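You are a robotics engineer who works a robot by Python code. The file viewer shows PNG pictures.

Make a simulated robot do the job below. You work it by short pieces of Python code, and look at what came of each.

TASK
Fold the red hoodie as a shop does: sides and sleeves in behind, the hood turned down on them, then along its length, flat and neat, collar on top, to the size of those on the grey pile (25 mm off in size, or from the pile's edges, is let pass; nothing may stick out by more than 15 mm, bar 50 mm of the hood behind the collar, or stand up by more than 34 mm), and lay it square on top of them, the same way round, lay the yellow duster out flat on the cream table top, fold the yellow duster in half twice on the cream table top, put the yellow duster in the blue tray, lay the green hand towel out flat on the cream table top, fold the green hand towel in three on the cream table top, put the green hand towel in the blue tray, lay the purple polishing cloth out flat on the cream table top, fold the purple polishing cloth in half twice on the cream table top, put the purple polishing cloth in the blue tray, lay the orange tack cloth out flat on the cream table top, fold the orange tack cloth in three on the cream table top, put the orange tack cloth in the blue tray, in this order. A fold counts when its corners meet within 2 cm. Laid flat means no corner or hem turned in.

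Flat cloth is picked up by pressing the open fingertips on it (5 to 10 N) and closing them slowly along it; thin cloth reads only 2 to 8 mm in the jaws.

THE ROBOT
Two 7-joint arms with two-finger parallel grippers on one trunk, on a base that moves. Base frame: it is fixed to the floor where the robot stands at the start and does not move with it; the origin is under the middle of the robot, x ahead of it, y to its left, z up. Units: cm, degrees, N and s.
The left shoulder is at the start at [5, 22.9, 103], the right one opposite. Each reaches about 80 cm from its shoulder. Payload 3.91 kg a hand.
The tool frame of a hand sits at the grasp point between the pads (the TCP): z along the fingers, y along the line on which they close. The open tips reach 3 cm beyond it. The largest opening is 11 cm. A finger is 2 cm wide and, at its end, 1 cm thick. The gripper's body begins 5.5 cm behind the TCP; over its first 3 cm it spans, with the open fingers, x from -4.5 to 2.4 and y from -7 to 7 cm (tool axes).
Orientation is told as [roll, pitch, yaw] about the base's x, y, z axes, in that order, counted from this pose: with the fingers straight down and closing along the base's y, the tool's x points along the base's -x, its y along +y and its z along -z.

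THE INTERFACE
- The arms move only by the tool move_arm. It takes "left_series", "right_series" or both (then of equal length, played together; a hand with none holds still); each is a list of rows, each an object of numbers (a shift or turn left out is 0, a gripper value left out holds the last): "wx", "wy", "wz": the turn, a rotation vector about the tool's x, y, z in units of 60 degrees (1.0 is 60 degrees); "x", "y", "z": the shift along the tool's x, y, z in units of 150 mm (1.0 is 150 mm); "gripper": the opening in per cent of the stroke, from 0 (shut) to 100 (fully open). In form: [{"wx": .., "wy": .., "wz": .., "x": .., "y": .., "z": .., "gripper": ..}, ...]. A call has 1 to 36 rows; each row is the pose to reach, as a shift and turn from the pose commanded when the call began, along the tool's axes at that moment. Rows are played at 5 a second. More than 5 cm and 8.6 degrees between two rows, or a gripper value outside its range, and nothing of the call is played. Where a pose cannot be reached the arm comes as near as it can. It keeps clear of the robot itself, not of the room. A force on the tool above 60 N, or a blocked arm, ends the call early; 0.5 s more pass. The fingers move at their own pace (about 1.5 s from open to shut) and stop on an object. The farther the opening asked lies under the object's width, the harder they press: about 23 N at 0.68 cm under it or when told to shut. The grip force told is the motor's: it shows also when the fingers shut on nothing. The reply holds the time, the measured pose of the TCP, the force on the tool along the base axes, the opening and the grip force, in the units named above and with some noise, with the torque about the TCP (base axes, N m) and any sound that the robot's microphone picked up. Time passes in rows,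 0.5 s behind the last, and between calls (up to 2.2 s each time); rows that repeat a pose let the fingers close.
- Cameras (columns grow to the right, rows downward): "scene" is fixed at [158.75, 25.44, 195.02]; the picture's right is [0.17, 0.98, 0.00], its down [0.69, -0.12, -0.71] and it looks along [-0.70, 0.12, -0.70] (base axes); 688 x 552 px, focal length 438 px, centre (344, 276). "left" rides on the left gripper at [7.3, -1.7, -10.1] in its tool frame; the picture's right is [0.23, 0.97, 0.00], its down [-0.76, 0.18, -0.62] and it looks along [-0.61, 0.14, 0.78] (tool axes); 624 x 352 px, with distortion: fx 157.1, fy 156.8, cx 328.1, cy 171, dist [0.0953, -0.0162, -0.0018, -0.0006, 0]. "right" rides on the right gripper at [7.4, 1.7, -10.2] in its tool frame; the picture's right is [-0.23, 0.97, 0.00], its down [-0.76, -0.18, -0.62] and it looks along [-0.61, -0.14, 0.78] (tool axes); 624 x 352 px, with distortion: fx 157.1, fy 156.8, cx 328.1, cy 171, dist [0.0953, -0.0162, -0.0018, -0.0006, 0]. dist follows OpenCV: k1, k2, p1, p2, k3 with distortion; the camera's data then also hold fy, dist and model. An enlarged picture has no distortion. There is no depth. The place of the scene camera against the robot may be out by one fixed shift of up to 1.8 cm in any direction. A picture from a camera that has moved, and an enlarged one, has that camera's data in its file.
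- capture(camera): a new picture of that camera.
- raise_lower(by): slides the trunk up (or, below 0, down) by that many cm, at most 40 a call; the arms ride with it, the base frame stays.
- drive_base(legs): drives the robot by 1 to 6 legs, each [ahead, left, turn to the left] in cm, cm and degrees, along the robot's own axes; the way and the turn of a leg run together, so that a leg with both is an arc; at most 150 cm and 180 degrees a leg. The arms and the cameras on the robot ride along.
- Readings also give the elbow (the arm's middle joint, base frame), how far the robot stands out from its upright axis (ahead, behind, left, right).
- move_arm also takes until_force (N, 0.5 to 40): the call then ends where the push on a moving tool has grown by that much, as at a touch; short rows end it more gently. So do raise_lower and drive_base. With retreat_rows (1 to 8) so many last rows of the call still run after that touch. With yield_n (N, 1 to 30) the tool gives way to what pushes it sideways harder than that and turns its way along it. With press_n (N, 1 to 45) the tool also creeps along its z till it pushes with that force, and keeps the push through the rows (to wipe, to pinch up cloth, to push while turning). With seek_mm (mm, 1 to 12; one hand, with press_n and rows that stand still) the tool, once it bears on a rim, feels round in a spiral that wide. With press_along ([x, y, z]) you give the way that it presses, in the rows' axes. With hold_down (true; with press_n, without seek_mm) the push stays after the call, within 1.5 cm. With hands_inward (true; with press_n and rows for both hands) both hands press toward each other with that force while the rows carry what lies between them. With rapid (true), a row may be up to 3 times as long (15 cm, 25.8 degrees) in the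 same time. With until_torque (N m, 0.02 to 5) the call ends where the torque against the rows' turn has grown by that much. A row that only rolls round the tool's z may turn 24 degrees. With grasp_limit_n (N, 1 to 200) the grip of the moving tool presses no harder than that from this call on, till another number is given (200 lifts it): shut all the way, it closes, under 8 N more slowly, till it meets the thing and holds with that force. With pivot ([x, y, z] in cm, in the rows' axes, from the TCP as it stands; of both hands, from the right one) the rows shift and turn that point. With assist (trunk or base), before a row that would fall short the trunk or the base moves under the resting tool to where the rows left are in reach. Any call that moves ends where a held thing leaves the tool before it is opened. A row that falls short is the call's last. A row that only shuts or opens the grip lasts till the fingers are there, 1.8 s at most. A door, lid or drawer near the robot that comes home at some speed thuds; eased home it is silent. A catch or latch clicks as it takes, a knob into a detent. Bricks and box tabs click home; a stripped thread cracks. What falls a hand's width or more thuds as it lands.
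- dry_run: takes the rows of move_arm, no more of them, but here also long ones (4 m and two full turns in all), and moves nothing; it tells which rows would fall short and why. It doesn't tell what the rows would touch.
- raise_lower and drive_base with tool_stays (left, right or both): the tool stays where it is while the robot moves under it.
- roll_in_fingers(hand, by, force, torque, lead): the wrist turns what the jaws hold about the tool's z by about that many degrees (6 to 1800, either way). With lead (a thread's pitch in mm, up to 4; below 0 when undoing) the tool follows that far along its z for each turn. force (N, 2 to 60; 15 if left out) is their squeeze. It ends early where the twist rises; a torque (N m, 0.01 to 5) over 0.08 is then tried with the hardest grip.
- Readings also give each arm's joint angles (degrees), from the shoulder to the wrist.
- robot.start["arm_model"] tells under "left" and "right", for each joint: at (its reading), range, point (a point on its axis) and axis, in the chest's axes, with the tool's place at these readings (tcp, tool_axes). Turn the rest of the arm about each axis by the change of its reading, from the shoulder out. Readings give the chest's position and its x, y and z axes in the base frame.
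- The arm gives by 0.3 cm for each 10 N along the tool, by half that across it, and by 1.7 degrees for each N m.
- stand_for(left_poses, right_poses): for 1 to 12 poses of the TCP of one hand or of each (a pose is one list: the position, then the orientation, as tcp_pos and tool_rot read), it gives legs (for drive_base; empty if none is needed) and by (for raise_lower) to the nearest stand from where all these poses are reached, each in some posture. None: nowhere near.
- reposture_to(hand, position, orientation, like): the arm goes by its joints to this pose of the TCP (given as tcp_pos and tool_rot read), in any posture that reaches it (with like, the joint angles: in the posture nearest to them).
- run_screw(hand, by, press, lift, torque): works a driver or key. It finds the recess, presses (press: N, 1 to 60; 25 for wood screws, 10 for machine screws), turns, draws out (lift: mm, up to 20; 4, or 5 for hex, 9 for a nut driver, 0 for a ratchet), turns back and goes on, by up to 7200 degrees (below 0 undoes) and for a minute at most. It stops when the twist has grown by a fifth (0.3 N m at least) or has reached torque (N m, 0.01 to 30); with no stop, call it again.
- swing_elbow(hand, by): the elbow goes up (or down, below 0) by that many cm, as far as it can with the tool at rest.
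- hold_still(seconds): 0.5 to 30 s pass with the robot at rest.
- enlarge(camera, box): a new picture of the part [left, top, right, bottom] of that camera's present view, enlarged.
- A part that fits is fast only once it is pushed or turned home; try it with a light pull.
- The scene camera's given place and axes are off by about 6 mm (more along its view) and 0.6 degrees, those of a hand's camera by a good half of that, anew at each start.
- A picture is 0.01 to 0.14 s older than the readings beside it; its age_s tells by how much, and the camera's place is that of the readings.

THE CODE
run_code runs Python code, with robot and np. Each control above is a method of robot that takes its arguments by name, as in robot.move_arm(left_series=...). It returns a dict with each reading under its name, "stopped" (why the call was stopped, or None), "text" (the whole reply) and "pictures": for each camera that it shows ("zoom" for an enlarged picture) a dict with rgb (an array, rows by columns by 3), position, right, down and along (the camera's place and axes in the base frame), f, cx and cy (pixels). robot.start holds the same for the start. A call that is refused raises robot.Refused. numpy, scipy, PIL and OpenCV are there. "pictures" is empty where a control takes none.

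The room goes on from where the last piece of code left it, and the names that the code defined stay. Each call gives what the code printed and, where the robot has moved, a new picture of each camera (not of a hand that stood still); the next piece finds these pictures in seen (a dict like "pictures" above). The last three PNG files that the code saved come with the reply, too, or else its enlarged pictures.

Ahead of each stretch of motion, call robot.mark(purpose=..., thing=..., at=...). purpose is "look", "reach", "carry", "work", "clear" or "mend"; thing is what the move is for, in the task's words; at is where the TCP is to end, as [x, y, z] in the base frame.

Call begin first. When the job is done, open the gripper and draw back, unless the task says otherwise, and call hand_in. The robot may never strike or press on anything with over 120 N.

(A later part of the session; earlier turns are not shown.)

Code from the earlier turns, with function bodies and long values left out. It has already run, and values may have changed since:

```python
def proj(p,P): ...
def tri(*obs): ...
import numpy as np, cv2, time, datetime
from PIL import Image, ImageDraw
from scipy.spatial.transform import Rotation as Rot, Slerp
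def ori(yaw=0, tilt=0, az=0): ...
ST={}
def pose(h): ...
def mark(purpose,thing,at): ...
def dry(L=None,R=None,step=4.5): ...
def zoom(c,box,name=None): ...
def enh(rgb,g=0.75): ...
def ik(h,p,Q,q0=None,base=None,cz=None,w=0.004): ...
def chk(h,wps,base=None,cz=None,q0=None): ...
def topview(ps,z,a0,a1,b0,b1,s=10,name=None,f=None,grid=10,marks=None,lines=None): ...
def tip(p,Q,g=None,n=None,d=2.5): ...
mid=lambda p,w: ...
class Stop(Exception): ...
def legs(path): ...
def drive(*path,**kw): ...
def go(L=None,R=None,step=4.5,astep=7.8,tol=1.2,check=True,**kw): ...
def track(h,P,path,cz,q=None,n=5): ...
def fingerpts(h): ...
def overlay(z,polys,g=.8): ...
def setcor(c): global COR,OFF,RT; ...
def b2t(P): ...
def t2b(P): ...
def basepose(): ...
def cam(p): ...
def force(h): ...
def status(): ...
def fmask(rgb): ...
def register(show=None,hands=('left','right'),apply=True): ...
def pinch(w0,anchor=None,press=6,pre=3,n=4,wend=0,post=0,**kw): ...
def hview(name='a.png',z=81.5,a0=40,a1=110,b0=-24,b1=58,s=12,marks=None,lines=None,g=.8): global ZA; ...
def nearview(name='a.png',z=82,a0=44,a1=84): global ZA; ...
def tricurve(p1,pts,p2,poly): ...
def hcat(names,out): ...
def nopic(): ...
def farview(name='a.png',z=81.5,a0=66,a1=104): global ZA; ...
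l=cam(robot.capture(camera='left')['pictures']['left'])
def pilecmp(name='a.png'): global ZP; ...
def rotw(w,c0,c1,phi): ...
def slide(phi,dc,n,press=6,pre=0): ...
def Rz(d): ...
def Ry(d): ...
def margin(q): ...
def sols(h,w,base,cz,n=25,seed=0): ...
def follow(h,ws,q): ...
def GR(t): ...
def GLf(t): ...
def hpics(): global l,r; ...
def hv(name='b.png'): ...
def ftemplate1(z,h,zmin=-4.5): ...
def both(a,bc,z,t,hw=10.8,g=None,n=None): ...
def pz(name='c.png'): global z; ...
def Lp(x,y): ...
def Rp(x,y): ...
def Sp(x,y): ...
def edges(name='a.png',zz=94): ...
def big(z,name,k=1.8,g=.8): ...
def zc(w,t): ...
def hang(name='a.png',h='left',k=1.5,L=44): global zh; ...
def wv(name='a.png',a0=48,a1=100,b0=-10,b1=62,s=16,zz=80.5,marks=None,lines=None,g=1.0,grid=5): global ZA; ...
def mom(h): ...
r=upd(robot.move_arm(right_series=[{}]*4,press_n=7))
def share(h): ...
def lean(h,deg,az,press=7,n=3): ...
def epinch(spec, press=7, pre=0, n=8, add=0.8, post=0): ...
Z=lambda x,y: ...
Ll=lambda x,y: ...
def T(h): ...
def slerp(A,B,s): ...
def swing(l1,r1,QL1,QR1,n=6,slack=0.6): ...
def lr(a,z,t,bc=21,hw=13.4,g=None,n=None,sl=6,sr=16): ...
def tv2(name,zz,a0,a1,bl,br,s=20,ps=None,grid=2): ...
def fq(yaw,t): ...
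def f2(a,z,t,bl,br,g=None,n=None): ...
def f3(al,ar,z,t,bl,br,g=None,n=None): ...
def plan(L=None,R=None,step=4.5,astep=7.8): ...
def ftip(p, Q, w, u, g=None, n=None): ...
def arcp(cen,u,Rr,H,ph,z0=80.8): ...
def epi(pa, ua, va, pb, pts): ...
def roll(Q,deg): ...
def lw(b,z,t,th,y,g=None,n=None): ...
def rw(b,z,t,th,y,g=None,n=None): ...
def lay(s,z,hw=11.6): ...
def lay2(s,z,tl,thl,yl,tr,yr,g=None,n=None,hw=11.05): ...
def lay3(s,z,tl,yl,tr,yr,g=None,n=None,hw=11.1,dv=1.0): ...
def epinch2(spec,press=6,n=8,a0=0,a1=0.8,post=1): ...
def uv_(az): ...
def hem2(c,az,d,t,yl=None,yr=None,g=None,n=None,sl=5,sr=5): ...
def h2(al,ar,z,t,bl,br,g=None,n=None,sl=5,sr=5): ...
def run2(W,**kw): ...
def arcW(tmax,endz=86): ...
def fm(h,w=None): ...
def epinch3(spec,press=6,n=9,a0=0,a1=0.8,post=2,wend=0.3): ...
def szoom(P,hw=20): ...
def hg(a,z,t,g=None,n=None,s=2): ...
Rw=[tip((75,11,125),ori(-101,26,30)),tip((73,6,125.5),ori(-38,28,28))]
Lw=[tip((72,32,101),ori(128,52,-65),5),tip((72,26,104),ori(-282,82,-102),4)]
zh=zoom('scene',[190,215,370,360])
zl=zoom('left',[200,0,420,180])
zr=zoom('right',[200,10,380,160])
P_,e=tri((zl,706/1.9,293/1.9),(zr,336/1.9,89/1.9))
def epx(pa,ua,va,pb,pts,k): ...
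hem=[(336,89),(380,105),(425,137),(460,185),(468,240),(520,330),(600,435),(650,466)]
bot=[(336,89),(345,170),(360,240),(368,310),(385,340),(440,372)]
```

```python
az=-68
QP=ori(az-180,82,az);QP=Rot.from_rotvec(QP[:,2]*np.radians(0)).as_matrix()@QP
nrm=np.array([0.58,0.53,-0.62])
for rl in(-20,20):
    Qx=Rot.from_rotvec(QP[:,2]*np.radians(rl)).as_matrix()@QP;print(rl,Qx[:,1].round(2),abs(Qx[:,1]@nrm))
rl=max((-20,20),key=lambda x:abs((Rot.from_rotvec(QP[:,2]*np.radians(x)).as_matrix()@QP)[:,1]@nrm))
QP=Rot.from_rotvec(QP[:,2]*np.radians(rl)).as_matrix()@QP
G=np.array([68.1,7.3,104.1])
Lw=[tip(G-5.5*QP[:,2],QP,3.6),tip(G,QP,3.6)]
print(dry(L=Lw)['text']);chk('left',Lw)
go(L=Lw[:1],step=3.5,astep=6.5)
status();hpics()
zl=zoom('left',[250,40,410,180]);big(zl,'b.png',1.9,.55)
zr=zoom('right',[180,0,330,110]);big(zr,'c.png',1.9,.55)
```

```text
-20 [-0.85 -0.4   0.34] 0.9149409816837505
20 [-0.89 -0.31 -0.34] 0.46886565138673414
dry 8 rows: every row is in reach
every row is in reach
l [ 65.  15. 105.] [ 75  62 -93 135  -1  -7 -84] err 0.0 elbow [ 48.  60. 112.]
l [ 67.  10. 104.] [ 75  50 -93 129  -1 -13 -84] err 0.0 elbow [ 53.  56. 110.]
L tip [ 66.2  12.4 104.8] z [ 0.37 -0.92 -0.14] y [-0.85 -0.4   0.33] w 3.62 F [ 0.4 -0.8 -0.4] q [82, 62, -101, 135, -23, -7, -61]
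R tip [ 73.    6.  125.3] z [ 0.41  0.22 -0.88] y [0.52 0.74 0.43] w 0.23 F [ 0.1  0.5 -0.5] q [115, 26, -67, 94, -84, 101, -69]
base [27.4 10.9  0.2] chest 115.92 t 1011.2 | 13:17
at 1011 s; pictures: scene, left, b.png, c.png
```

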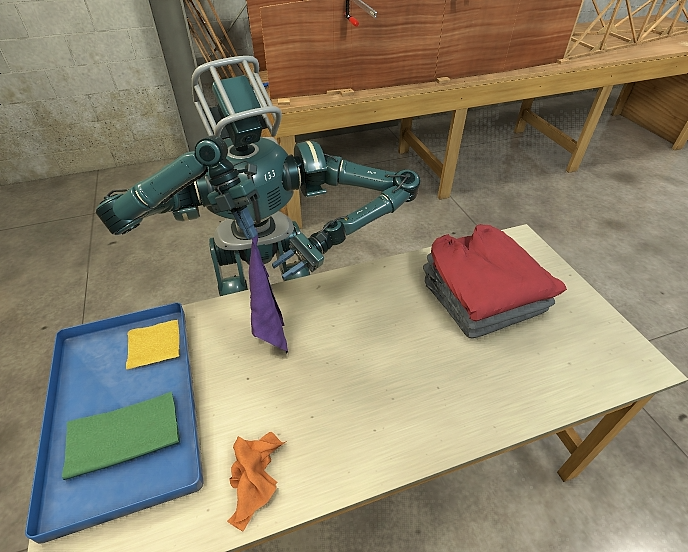

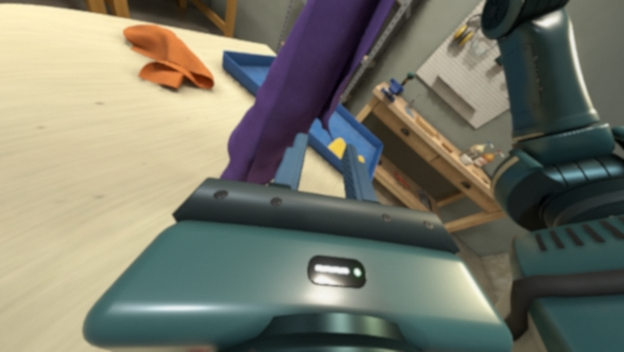

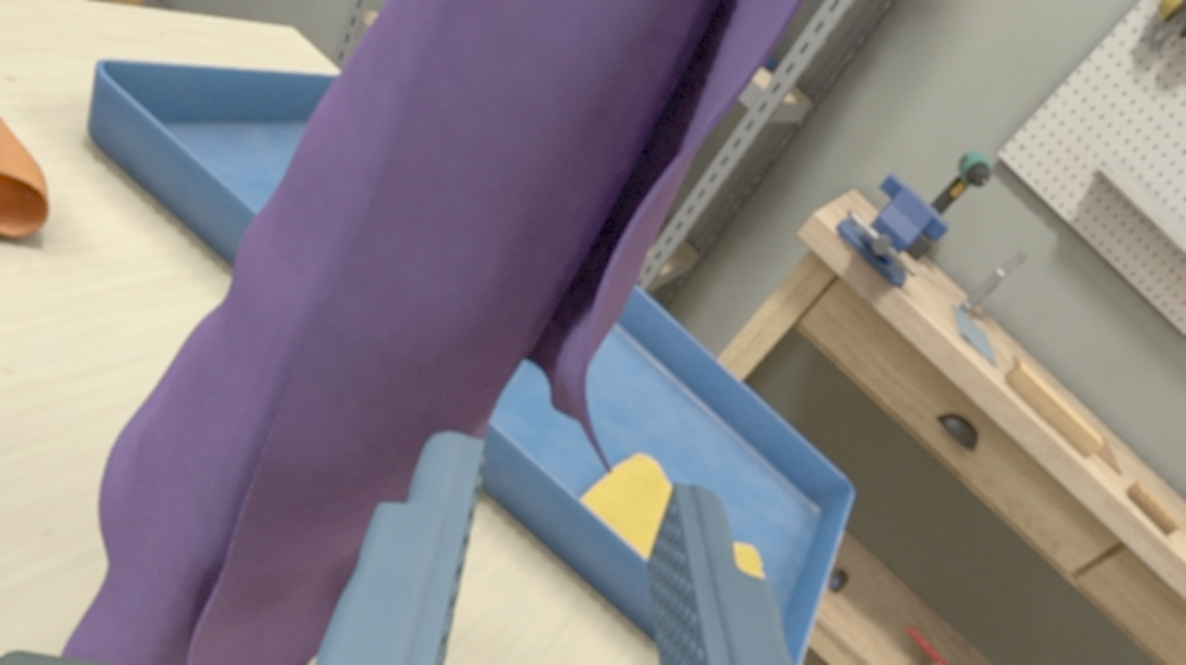

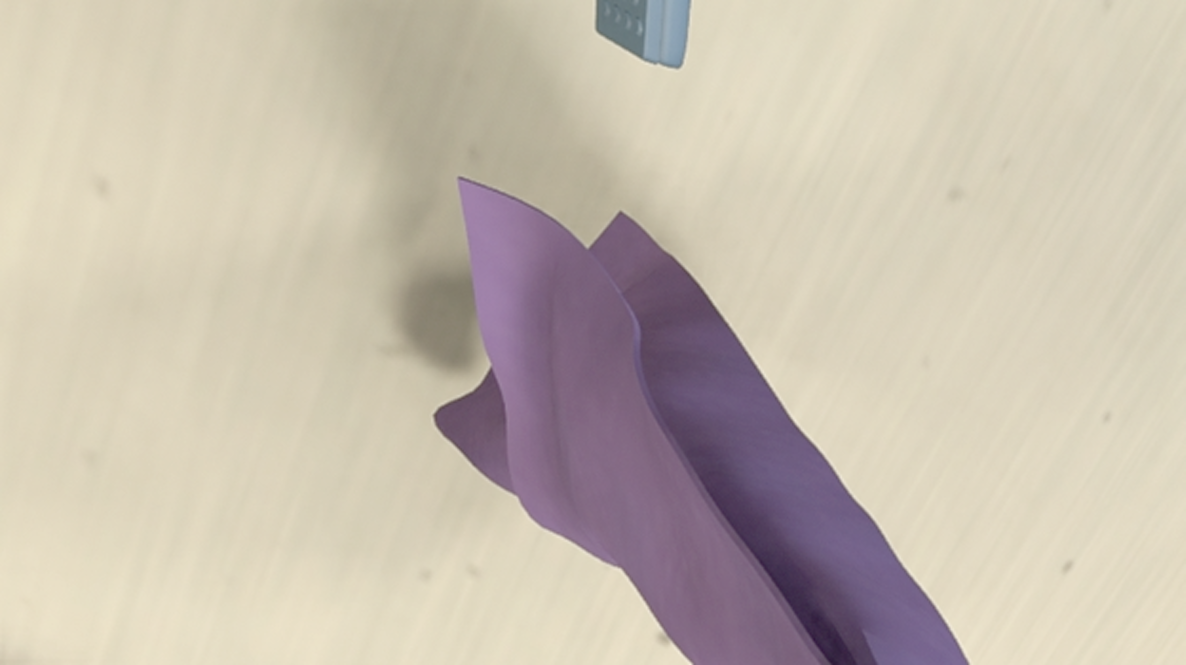

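```python
P_,e=tri((zl,612/1.9,472/1.9),(zr,459/1.9,178/1.9));p,Q=pose('left');print(P_,e,Q.T@(P_-T('left')))
hem=[(459,178),(530,205),(588,248),(635,320),(645,390),(720,510)]
for px in[(586,410),(588,365),(600,290),(625,235)]:
    X=epx(zl,px[0]/1.9,px[1]/1.9,zr,hem,1.9);print(px,X,(Q.T@(X[0]-T('left'))).round(1))
bot=[(459,178),(475,280),(492,365),(507,440),(520,500),(620,566)]
for px in[(580,422),(553,405),(547,375)]:
    X=epx(zl,px[0]/1.9,px[1]/1.9,zr,bot,1.9);print(px,X,(Q.T@(X[0]-T('left'))).round(1))
```

```text
[ 66.30638723   8.77982816 103.97880035] [0.13, 0.13] [-0.79135829  1.09048042  3.47833887]
(586, 410) (array([ 67.7,   9.2, 104.9]), 0.0, array([543., 215.])) [0.6 0.  3.5]
(588, 365) (array([ 68.2,   9.2, 105.7]), 0.0, array([573., 237.])) [ 1.5 -0.1  3.6]
(600, 290) (array([ 68.9,   9. , 107. ]), 0.0, array([609., 279.])) [ 3.  -0.2  3.8]
(625, 235) (array([ 69.1,   8.8, 108. ]), 0.01, array([624., 303.])) [4.  0.  3.9]
(580, 422) (array([ 68. ,   5.9, 102.8]), 0.01, array([489., 351.])) [-1.3  0.4  6.9]
(553, 405) (array([ 69.1,   4.4, 101.8]), 0.01, array([505., 428.])) [-1.8 -0.3  8.8]
(547, 375) (array([ 70. ,   3.1, 101.7]), 0.0, array([518., 492.])) [-1.6 -0.6 10.4]
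at 1011 s; pictures: none, as the robot has not moved
```

```python
G=T('left')+Q@np.array([0.4,0.25,5.1])
go(L=[tip(G,Q,3.2,4),(None,None,1.5,2),(None,None,0,4)],step=1.5)
status();hpics()
zl=zoom('left',[250,40,410,180]);big(zl,'b.png',1.6,.55)
zr=zoom('right',[180,0,330,110]);big(zr,'c.png',1.6,.55)
```

```text
L tip [ 68.    7.5 104.6] z [ 0.37 -0.92 -0.14] y [-0.86 -0.39  0.34] w 0.19 F [-0.3 -1.1 -0.6] q [85, 50, -102, 130, -21, -13, -61]
R tip [ 73.1   5.9 125.3] z [ 0.41  0.22 -0.88] y [0.52 0.74 0.43] w 0.23 F [-0.1 -0.5 -0.2] q [115, 26, -66, 94, -84, 101, -69]
base [27.4 10.9  0.2] chest 115.92 t 1014.3 | 13:18
at 1014 s; pictures: scene, left, b.png, c.png
```

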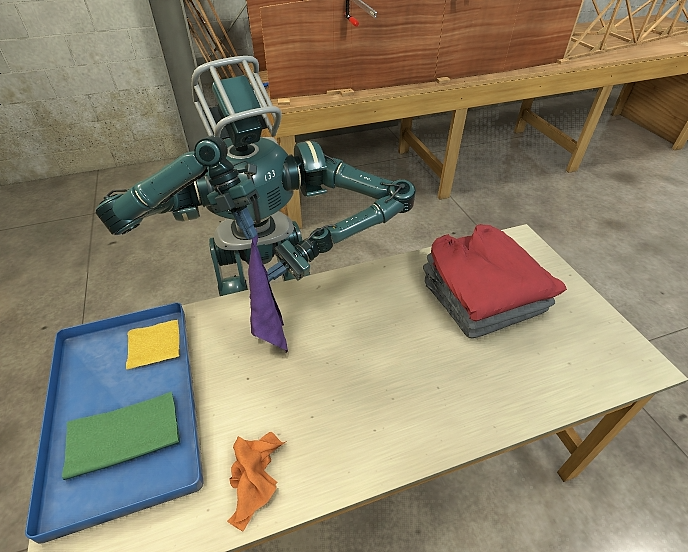

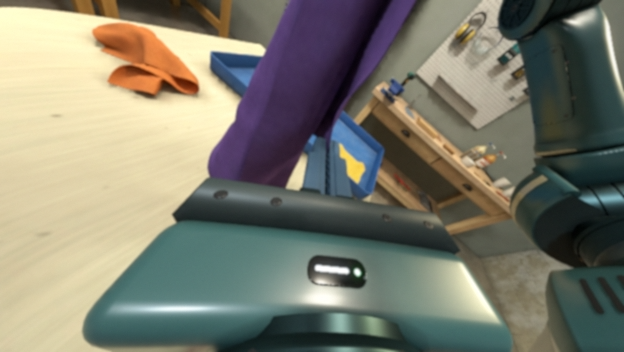

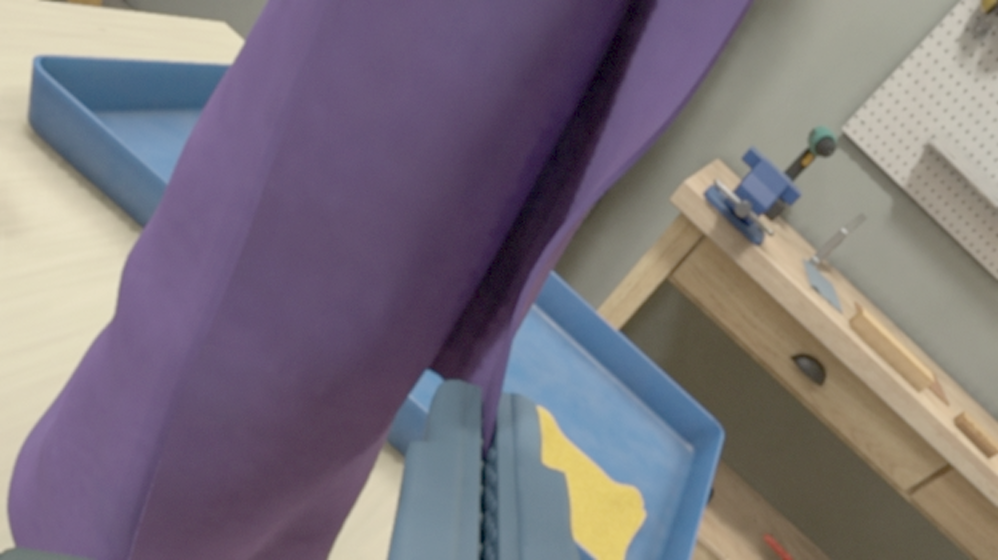

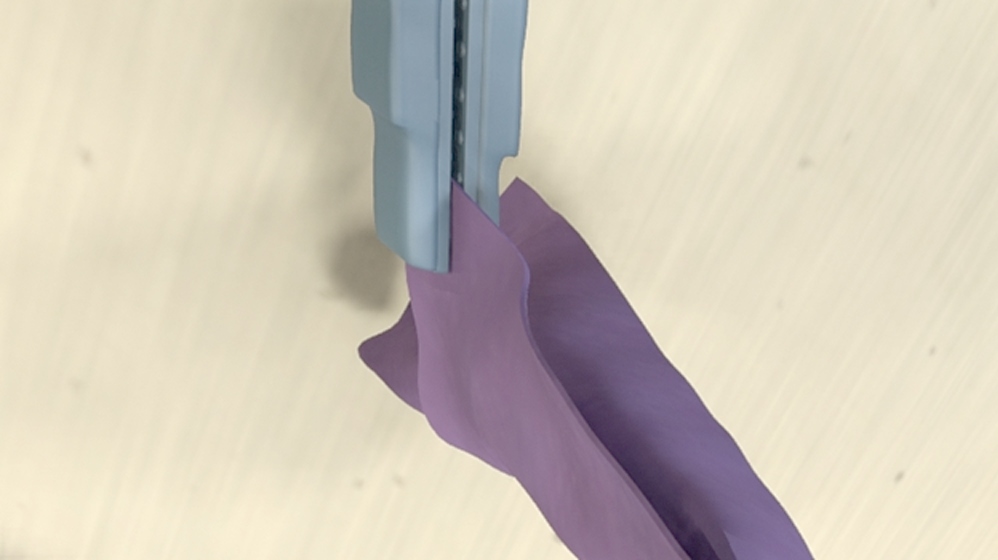

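```python
def hz(b,z,tl,tr,sl=0,sr=0,al=59.5,d=21.2,g=None,n=None,db=0):
    return tip((al,b+db,z),Rz(90)@Ry(-tl)@ori(90,sl,-90),g,n),tip((al+d,b,z),Rz(90)@Ry(-tr)@ori(-90,sr,90),g,n)
w0=hz(24,121,-15,40,12,-6)
Ls,Rs=swing(w0[0][0]+2.5*w0[0][1][:,2],w0[1][0]+2.5*w0[1][1][:,2],w0[0][1],w0[1][1],n=6,slack=0.8)
Wz=[hz(37,120,-15,50,10,-10),hz(31,117.5,-12,46,8,-7),hz(24,112,-6,42,6,-4),hz(14,102,4,36,4,0),hz(4,91,14,32,2,4),hz(-3.5,81.8,22,28,2,5),hz(-8,81.3,14,22,2,5)]
La=Ls+[w[0] for w in Wz];Ra=Rs+[w[1] for w in Wz]
print(dry(L=La,R=Ra,step=8)['text'])
chk('left',La);chk('right',Ra)
```

```text
dry 25 rows: left hand would fall short: row 4, 5, 6, 23, 24, 25 (row 4: joint 4 at its end (1 is at the shoulder); short by 0.5 cm and 1.0 degrees; no clear posture reaches the last pose from here; it does with the base -7.1 cm ahead and -7.1 to the left; it does with the tool turned by [-9.0, -12.0, -3.0] degrees about the base axes; with assist the robot looks for a place from which the rows are in reach)
left hand would fall short: row 4, 5, 6, 23, 24, 25 (row 4: joint 4 at its end (1 is at the shoulder); short by 0.5 cm and 1.0 degrees; no clear posture reaches the last pose from here; it does with the base -7.1 cm ahead and -7.1 to the left; it does with the tool turned by [-9.0, -12.0, -3.0] degrees about the base axes; with assist the robot looks for a place from which the rows are in reach)
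l [ 65.  12. 107.] [ 110   51 -119  139    3  -20  -62] err 0.0 elbow [ 52.  57. 122.]
l [ 63.  15. 110.] [ 142   45 -137  141   24  -14  -55] err 1.5 elbow [ 48.  55. 133.]
l [ 61.  17. 113.] [ 146   52 -123  141   93  -30 -107] err 1.4 elbow [ 45.  57. 132.]
l [ 60.  20. 117.] [ 153   54 -117  139  114  -47 -111] err 0.0 elbow [ 42.  58. 133.]
l [ 59.  22. 120.] [ 156   52 -113  130  129  -63 -113] err 0.0 elbow [ 41.  57. 134.]
l [ 59.  25. 123.] [ 158   48 -113  120  137  -78 -113] err 0.0 elbow [ 41.  56. 136.]
l [ 59.  38. 122.] [ 160   70 -117  118  131  -96 -128] err 0.0 elbow [ 38.  62. 127.]
l [ 59.  32. 120.] [ 156   60 -117  123  132  -87 -120] err 0.0 elbow [ 40.  60. 131.]
l [ 59.  24. 114.] [ 149   43 -117  126  130  -74 -109] err 0.0 elbow [ 45.  54. 136.]
l [ 59.  14. 104.] [ 138   12 -118  120  124  -62  -93] err 0.0 elbow [ 54.  38. 138.]
l [59.  3. 93.] [ 122  -18 -123   96  123  -64  -88] err 0.0 elbow [ 58.  22. 130.]
l [59. -4. 84.] [  62  -20  -90   72   60 -110  -89] err 2.5 elbow [ 58.  21. 103.]
l [59. -9. 84.] [  63  -20  -90   72   61 -101  -89] err 3.9 elbow [ 58.  21. 103.]
r [ 74.   8. 128.] [113  22 -66  89 -84  97 -76] err 0.0 elbow [ 60. -22. 128.]
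r [ 76.  11. 127.] [110  19 -65  83 -85  94 -84] err 0.0 elbow [ 61. -20. 127.]
r [ 78.  14. 126.] [108  15 -65  77 -85  90 -92] err 0.0 elbow [ 62. -18. 126.]
r [ 79.  17. 125.] [ 105   11  -64   71  -84   86 -100] err 0.0 elbow [ 62. -16. 125.]
r [ 80.  20. 124.] [ 103    6  -63   65  -83   83 -108] err 0.0 elbow [ 63. -14. 124.]
r [ 80.  22. 123.] [ 101    2  -62   58  -81   82 -117] err 0.0 elbow [ 63. -11. 123.]
r [ 80.  35. 122.] [ 100  -15  -63   45  -86   65 -115] err 0.0 elbow [ 62.  -2. 122.]
r [ 80.  29. 119.] [  96   -5  -64   57  -84   70 -115] err 0.0 elbow [ 63.  -7. 120.]
r [ 81.  22. 114.] [  90    6  -66   69  -83   74 -117] err 0.0 elbow [ 64. -14. 117.]
r [ 81.  13. 104.] [  80   21  -68   78  -82   76 -125] err 0.0 elbow [ 62. -21. 112.]
r [81.  3. 93.] [  70   31  -71   77  -82   76 -141] err 0.0 elbow [ 59. -26. 107.]
r [81. -5. 84.] [  64   35  -73   70  -83   74 -153] err 0.0 elbow [ 57. -28. 105.]
r [81. -9. 84.] [  65   38  -75   70  -86   76 -154] err 0.0 elbow [ 56. -30. 106.]
at 1014 s; pictures: scene
```

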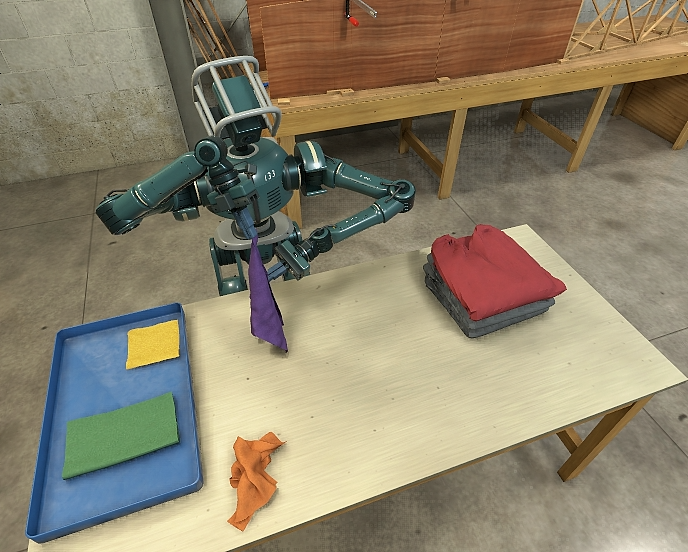

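```python
QL1=ori(-95-180,76,-95);QR1=ori(-48,27,35)
l1=np.array([70.5,18,107.5]);r1=np.array([74,5,123.5]);print(np.linalg.norm(l1-r1))
l2=np.array([69.5,24,114]);r2=np.array([76.5,6.5,122.5]);print(np.linalg.norm(l2-r2))
QL2=ori(95,48,-85);QR2=ori(-52,28,50)
hw=hem2([73,19,121.5],130,20.8,8,sl=22,sr=22)
Lw=[tip(l1,QL1),tip(l2,QL2),hw[0]];Rw=[tip(r1,QR1),tip(r2,QR2),hw[1]]
print(dry(L=Lw,R=Rw)['text']);chk('left',Lw);chk('right',Rw)
o=plan(Lw,Rw,3,5);print([round(float(np.linalg.norm((a[0]+2.5*a[1][:,2])-(b[0]+2.5*b[1][:,2]))),1) for a,b in zip(o['left'],o['right'])])
q=ST['left_joint angles']
for p_,Q_,g_ in o['left']:
    q,e,_=ik('left',p_,Q_,q);print(q.round(),round(e,1))
```

```text
20.910523666326483
20.676073128135332
dry 15 rows: every row is in reach
every row is in reach
l [ 71.  20. 108.] [ 88  58 -93 105 -17  48 -83] err 0.0 elbow [ 50.  59. 115.]
l [ 69.  26. 116.] [116  63 -98 110 -43  62 -42] err 0.0 elbow [ 47.  61. 123.]
l [ 65.  27. 124.] [ 145   51 -104  114  -59   84   11] err 0.0 elbow [ 45.  57. 133.]
r [ 73.   4. 126.] [111  29 -66  95 -83  99 -61] err 0.0 elbow [ 59. -25. 127.]
r [ 76.   6. 125.] [108  27 -66  89 -82  95 -61] err 0.0 elbow [ 60. -24. 125.]
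r [ 80.  10. 124.] [108   5 -65  44 -73 110 -80] err 0.0 elbow [ 62. -13. 126.]
[20.9, 20.5, 20.3, 20.1, 20.1, 20.3, 20.5, 20.9, 20.6, 20.3, 20.2, 20.2, 20.4, 20.7, 20.4, 20.2, 20.0, 19.9, 19.9, 19.9, 20.0, 20.2, 20.5, 20.8]
[  84.   52. -100.  128.  -23.   -5.  -62.] 0.0
[ 83.  55. -97. 125. -24.   4. -63.] 0.0
[ 81.  57. -94. 123. -23.  12. -66.] 0.0
[ 81.  58. -91. 119. -23.  20. -69.] 0.0
[ 81.  58. -89. 116. -22.  28. -72.] 0.0
[ 81.  59. -88. 113. -22.  35. -75.] 0.0
[ 82.  59. -87. 109. -22.  42. -77.] 0.0
[ 82.  58. -86. 105. -22.  49. -80.] 0.0
[ 88.  60. -88. 107. -26.  50. -73.] 0.0
[ 93.  62. -90. 109. -31.  51. -65.] 0.0
[ 98.  63. -91. 110. -35.  53. -58.] 0.0
[103.  63. -92. 110. -39.  56. -52.] 0.0
[108.  63. -93. 111. -42.  59. -46.] 0.0
[112.  63. -93. 110. -45.  63. -41.] 0.0
[115.  63. -94. 112. -48.  64. -34.] 0.0
[118.  63. -94. 113. -51.  65. -27.] 0.0
[121.  62. -94. 114. -54.  67. -21.] 0.0
[124.  61. -95. 115. -56.  69. -15.] 0.0
[127.  60. -95. 115. -58.  72.  -9.] 0.0
[130.  59. -96. 116. -59.  74.  -4.] 0.0
[133.  57. -96. 115. -60.  77.   1.] 0.0
[135.  55. -96. 115. -61.  80.   5.] 0.0
[138.  53. -97. 115. -61.  83.   9.] 0.0
[140.  51. -97. 114. -61.  87.  13.] 0.0
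at 1014 s; pictures: scene
```

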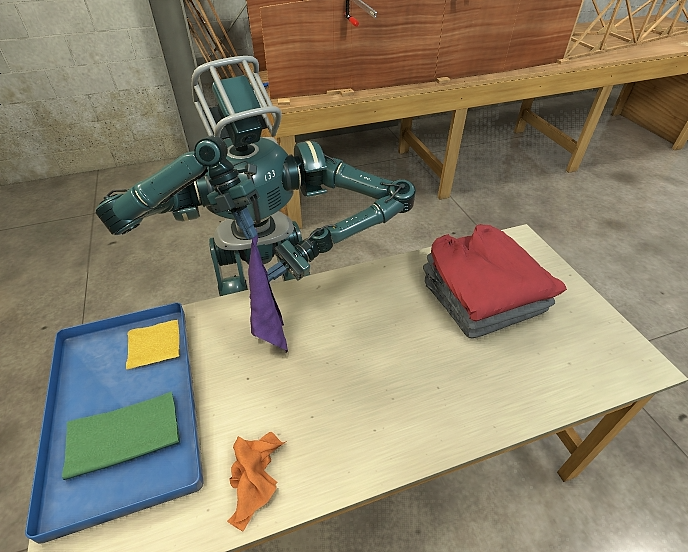

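```python
hr=hem2([73,19,121.5],130,20.8,26,sl=22,sr=8)
Lw=[tip(l1,QL1),tip(l2,QL2),hw[0]];Rw=[tip(r1,QR1),tip(r2,QR2),hr[1]]
print(dry(L=Lw,R=Rw)['text']);chk('right',Rw)
mark('work','purple polishing cloth',[73,19,123])
go(L=Lw,R=Rw,step=3,astep=5.5)
status();hpics();print(np.linalg.norm(T('left')-T('right')))
zh=zoom('scene',[230,200,420,352]);big(zh,'a.png',1.6,.65)
zl=zoom('left',[200,0,440,190]);zr=zoom('right',[200,0,440,190])
Image.fromarray(np.hstack([enh(zl['rgb'],.6),enh(zr['rgb'],.6)])).save('b.png')
```

```text
dry 15 rows: every row is in reach
every row is in reach
r [ 73.   4. 126.] [111  29 -66  95 -83  99 -61] err 0.0 elbow [ 59. -25. 127.]
r [ 76.   6. 125.] [108  27 -66  89 -82  95 -61] err 0.0 elbow [ 60. -24. 125.]
r [ 79.  10. 124.] [107  18 -67  75 -83  93 -69] err 0.0 elbow [ 61. -20. 125.]
L tip [ 66.1  26.9 121.6] z [ 0.34 -0.2  -0.92] y [-0.76 -0.64 -0.14] w 0.19 F [ 0.4 -0.3 -0.1] q [140, 52, -97, 114, -62, 87, 14]
R tip [ 79.7  11.  121.4] z [ 0.24  0.39 -0.89] y [0.69 0.58 0.44] w 0.23 F [-0.6  0.3 -0.5] q [106, 18, -67, 75, -83, 93, -69]
base [27.4 10.9  0.2] chest 116.04 t 1019.1 | 13:22
20.896031423027544
at 1021 s; pictures: scene, right, left, a.png, b.png
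```

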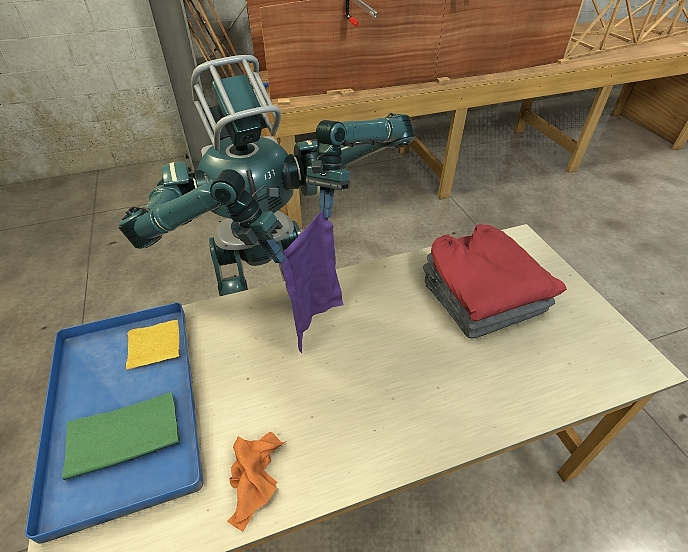

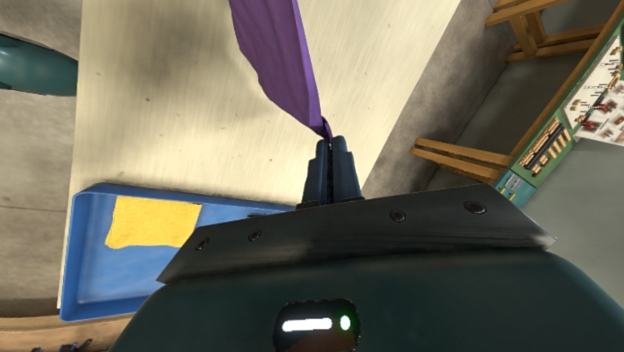

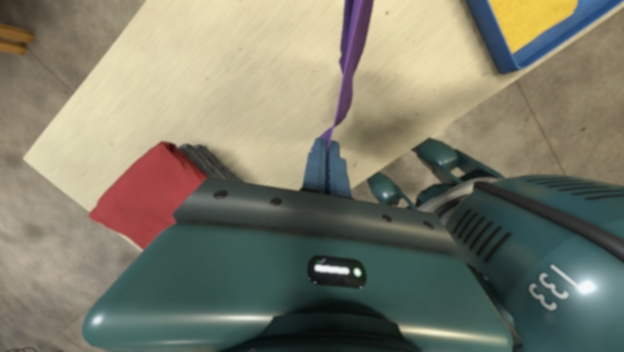

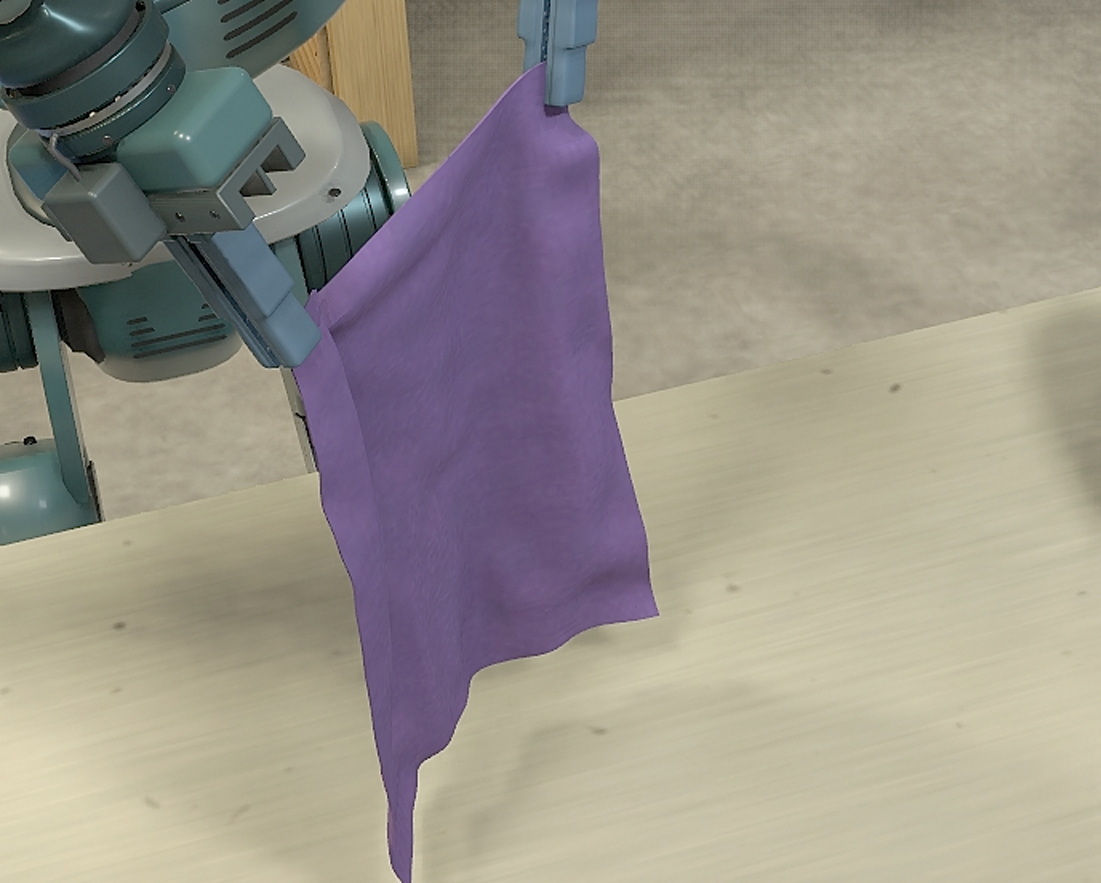

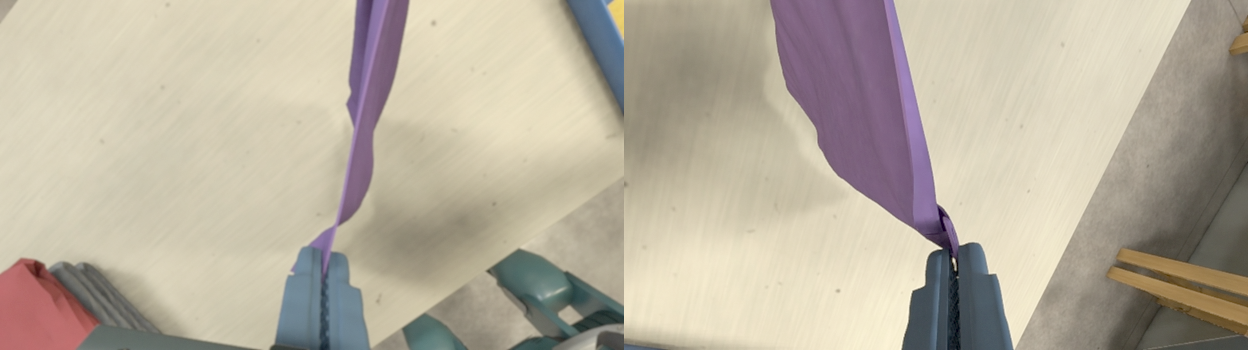

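```python
z1=szoom(T('right')+[0,1,-2],12);big(z1,'a.png',1.4,.55)
z2=zoom('scene',[265,285,355,357]);big(z2,'b.png',1.6,.55)
z3=zoom('right',[290,95,360,160]);big(z3,'c.png',1.6,.55)
```

```text
at 1021 s; pictures: a.png, b.png, c.png
```

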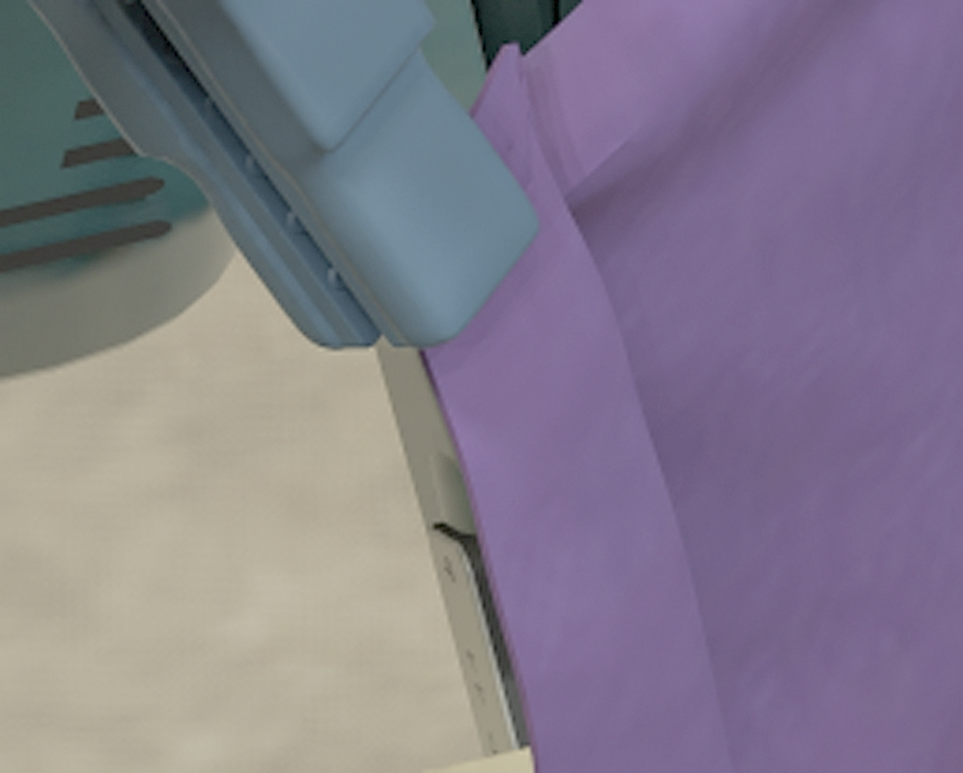

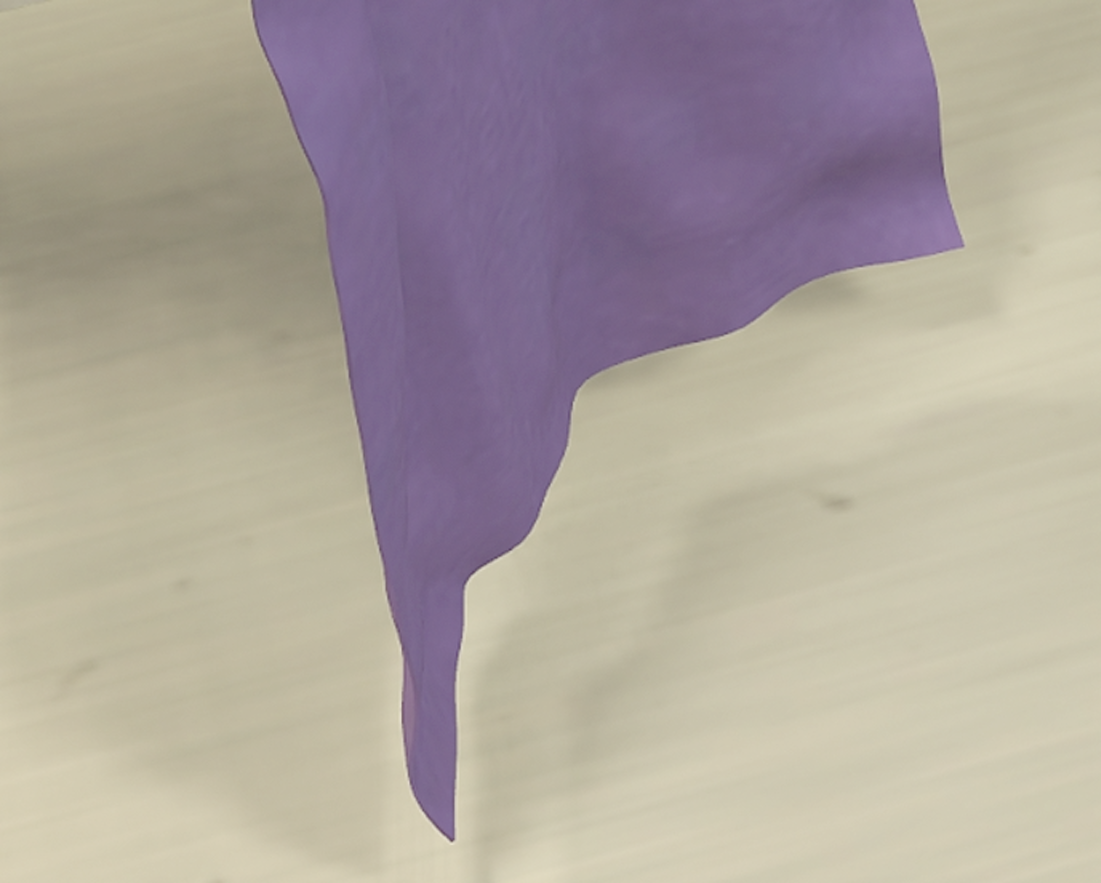

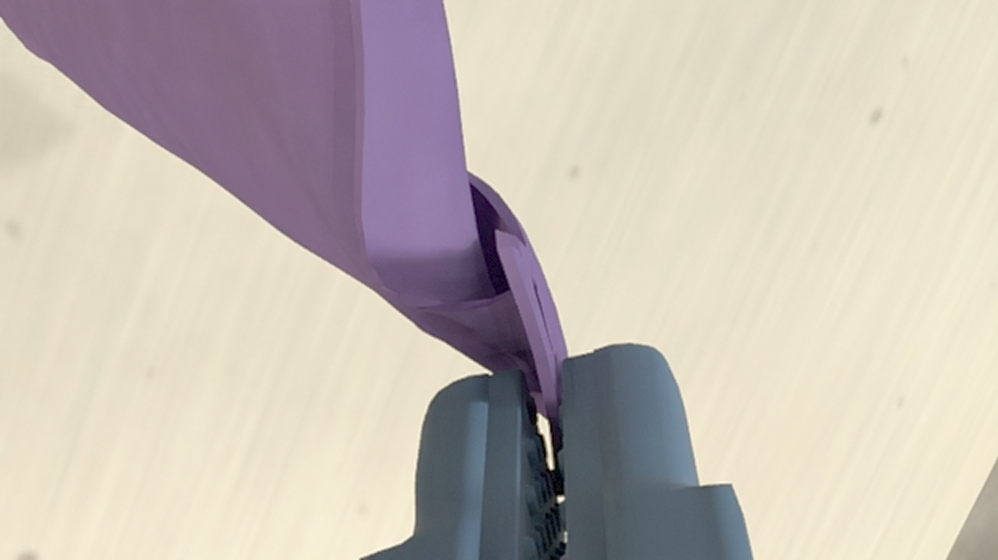

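```python
def hz(b,z,tl,tr,sl=0,sr=0,al=59.8,d=20.9,g=None,n=None,db=0):
    return tip((al,b+db,z),Rz(90)@Ry(-tl)@ori(90,sl,-90),g,n),tip((al+d,b,z),Rz(90)@Ry(-tr)@ori(-90,sr,90),g,n)
mid=(hem2([71.5,28,122],157,20.9,-10,sl=18,sr=0)[0],hem2([71.5,28,122],157,20.9,38,sl=0,sr=0)[1])
W0=[mid,hz(37,121.3,-20,50,14,-10)]
W1=[hz(36,120,-20,49,14,-9,n=2),hz(30,118,-15,46,12,-7),hz(25,114.3,-10,42,9,-4),hz(17,106.5,0,38,6,0)]
La=[w[0] for w in W0+W1];Ra=[w[1] for w in W0+W1]
print(dry(L=La,R=Ra,step=6)['text'])
chk('left',La);chk('right',Ra)
o=plan(La,Ra,3,5);print([round(float(np.linalg.norm((a[0]+2.5*a[1][:,2])-(b[0]+2.5*b[1][:,2]))),1) for a,b in zip(o['left'],o['right'])])
W2=[hz(6,106.5,0,38,6,0),hz(0,97,8,34,4,2),hz(-7,87,16,30,2,5),hz(-10.5,81.6,22,28,2,5),hz(-15,81.2,8,20,2,5)]
ql=chk('left',[W1[-1][0]]);qr=chk('right',[W1[-1][1]])
chk('left',[w[0] for w in W2],base=[27.6,-7,0],q0=ql);chk('right',[w[1] for w in W2],base=[27.6,-7,0],q0=qr)
```

```text
dry 17 rows: every row is in reach
every row is in reach
l [ 61.  33. 124.] [ 145   62 -100  115  -52   93   37] err 0.0 elbow [ 42.  60. 129.]
l [ 59.  38. 124.] [ 148   75 -101  118  -51   97   55] err 0.0 elbow [ 38.  63. 124.]
l [ 59.  37. 122.] [ 147   75 -102  121  -52   94   57] err 0.0 elbow [ 38.  63. 124.]
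l [ 59.  31. 120.] [ 145   63 -102  125  -53   87   66] err 0.0 elbow [ 42.  61. 129.]
l [ 59.  25. 117.] [ 141   51 -104  126  -55   81   73] err 0.0 elbow [ 46.  57. 132.]
l [ 60.  17. 109.] [ 134   26 -108  124  -61   73   87] err 0.0 elbow [ 54.  46. 135.]
r [ 81.  23. 124.] [105   2 -66  62 -86  80 -93] err 0.0 elbow [ 63. -11. 125.]
r [ 80.  35. 123.] [ 102  -16  -63   43  -85   66 -116] err 0.0 elbow [ 61.  -2. 123.]
r [ 80.  34. 122.] [ 100  -14  -63   46  -85   67 -116] err 0.0 elbow [ 62.  -3. 122.]
r [ 80.  28. 120.] [  96   -3  -64   58  -84   71 -115] err 0.0 elbow [ 63.  -8. 120.]
r [ 81.  23. 116.] [  93    4  -65   65  -82   75 -117] err 0.0 elbow [ 64. -12. 118.]
r [ 81.  15. 108.] [  84   16  -66   74  -81   78 -123] err 0.0 elbow [ 63. -19. 114.]
[20.6, 20.5, 20.4, 20.4, 20.5, 20.6, 20.9, 20.6, 20.5, 20.5, 20.7, 20.9, 20.9, 20.9, 20.9, 20.9, 20.9, 20.9, 20.9, 20.9, 20.9, 20.9, 20.9, 20.9]
l [ 60.  17. 109.] [ 138   25 -112  124  -58   69   85] err 0.0 elbow [ 52.  45. 137.]
r [ 81.  15. 108.] [  84   16  -65   74  -82   78 -123] err 0.0 elbow [ 63. -18. 114.]
l [ 60.   6. 109.] [ 141   39 -117  131  -61   73   79] err 0.0 elbow [ 49.  34. 135.]
l [60. -0. 99.] [ 129   15 -121  125  -70   65   93] err 0.0 elbow [ 57.  23. 134.]
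l [60. -8. 89.] [ 113   -8 -125  106  -72   65   99] err 0.0 elbow [ 61.  10. 127.]
l [ 60. -11.  84.] [ 104  -20 -129   91  -72   69   98] err 0.0 elbow [ 61.   4. 122.]
l [ 60. -15.  84.] [ 103  -17 -126   93  -77   58  101] err 0.0 elbow [ 62.   5. 121.]
r [ 81.   4. 108.] [  86    4  -67   65  -84   76 -121] err 0.0 elbow [ 64. -30. 115.]
r [81. -1. 99.] [  77   13  -71   71  -86   74 -127] err 0.0 elbow [ 63. -35. 110.]
r [81. -8. 89.] [  69   20  -74   70  -86   73 -138] err 0.0 elbow [ 61. -39. 106.]
r [ 81. -12.  84.] [  65   22  -76   67  -88   70 -143] err 0.0 elbow [ 60. -40. 104.]
r [ 81. -16.  84.] [  67   25  -79   69  -91   74 -141] err 0.0 elbow [ 60. -41. 105.]
at 1021 s; pictures: scene
```

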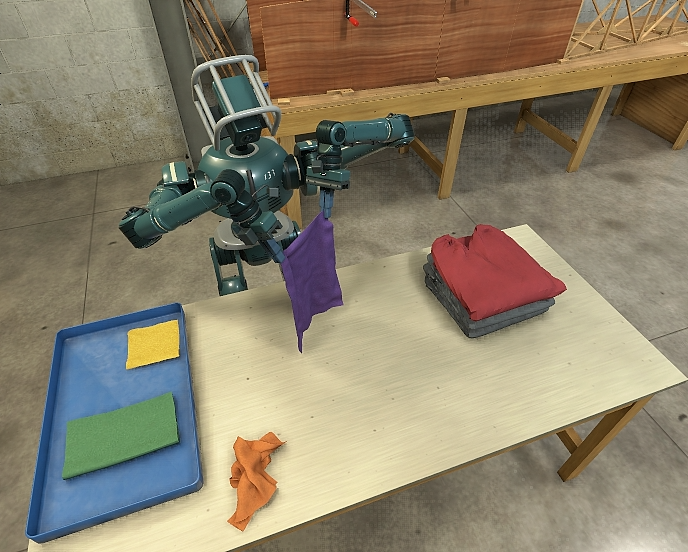

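```python
mid=(hem2([71.5,30,122],157,20.9,-10,sl=18,sr=0)[0],hem2([71.5,30,122],157,20.9,42,sl=0,sr=0)[1])
W0=[mid,hz(41,121.3,-24,57,14,-12)]
W1=[hz(40.3,120,-24,56,14,-11,n=3),hz(35,118.2,-20,52,12,-9),hz(30.5,114.6,-14,47,10,-6),hz(25.7,108.6,-8,42,8,-3),hz(21,102,0,38,6,0)]
La=[w[0] for w in W0+W1];Ra=[w[1] for w in W0+W1]
print(dry(L=La,R=Ra,step=6)['text'])
chk('left',La);chk('right',Ra)
run2(W0,step=2.8,astep=5.5)
status();hpics()
zh=zoom('scene',[280,190,470,342]);big(zh,'a.png',1.5,.65)
zl=zoom('left',[200,0,440,190]);zr=zoom('right',[160,0,440,190])
Image.fromarray(np.hstack([enh(zl['rgb'],.6),enh(zr['rgb'],.6)])).save('b.png')
```

```text
dry 18 rows: every row is in reach
every row is in reach
l [ 61.  35. 124.] [ 145   65 -100  114  -52   95   35] err 0.0 elbow [ 41.  61. 128.]
l [ 59.  42. 124.] [ 147   81 -100  115  -51  100   49] err 0.0 elbow [ 36.  64. 121.]
l [ 59.  41. 122.] [ 146   82 -101  117  -52   98   50] err 0.0 elbow [ 36.  64. 121.]
l [ 59.  36. 120.] [ 144   74 -102  123  -53   92   58] err 0.0 elbow [ 39.  63. 124.]
l [ 59.  31. 117.] [ 141   65 -104  128  -56   86   65] err 0.0 elbow [ 42.  61. 127.]
l [ 59.  26. 111.] [ 135   52 -107  132  -63   77   76] err 0.0 elbow [ 47.  57. 130.]
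l [ 60.  21. 104.] [ 128   34 -112  131  -71   71   89] err 0.0 elbow [ 54.  50. 132.]
r [ 80.  24. 124.] [103   1 -66  63 -87  76 -91] err 0.0 elbow [ 63. -11. 124.]
r [ 80.  39. 123.] [  99  -19  -63   41  -87   57 -115] err 0.0 elbow [ 61.   0. 122.]
r [ 80.  38. 121.] [  98  -18  -63   43  -87   58 -115] err 0.0 elbow [ 61.  -1. 121.]
r [ 80.  33. 120.] [  95   -9  -64   55  -86   63 -114] err 0.0 elbow [ 63.  -5. 120.]
r [ 80.  29. 116.] [  92   -2  -65   61  -85   68 -116] err 0.0 elbow [ 64.  -9. 118.]
r [ 81.  24. 110.] [  87    5  -68   67  -84   70 -119] err 0.0 elbow [ 64. -12. 115.]
r [ 81.  19. 104.] [  81   11  -70   71  -84   72 -123] err 0.0 elbow [ 63. -16. 112.]
L tip [ 59.9  41.1 121.2] z [ 0.24 -0.4  -0.89] y [-0.   -0.91  0.41] w 0.19 F [-0.7  0.6  0.8] q [145, 81, -98, 114, -52, 101, 49]
R tip [ 80.6  40.9 121.4] z [ 0.21  0.82 -0.54] y [0.   0.55 0.84] w 0.23 F [0.6 0.7 0.4] q [100, -20, -62, 41, -88, 57, -115]
base [27.4 10.9  0.2] chest 116.05 t 1023.8 | 13:24
at 1027 s; pictures: scene, right, left, a.png, b.png
```

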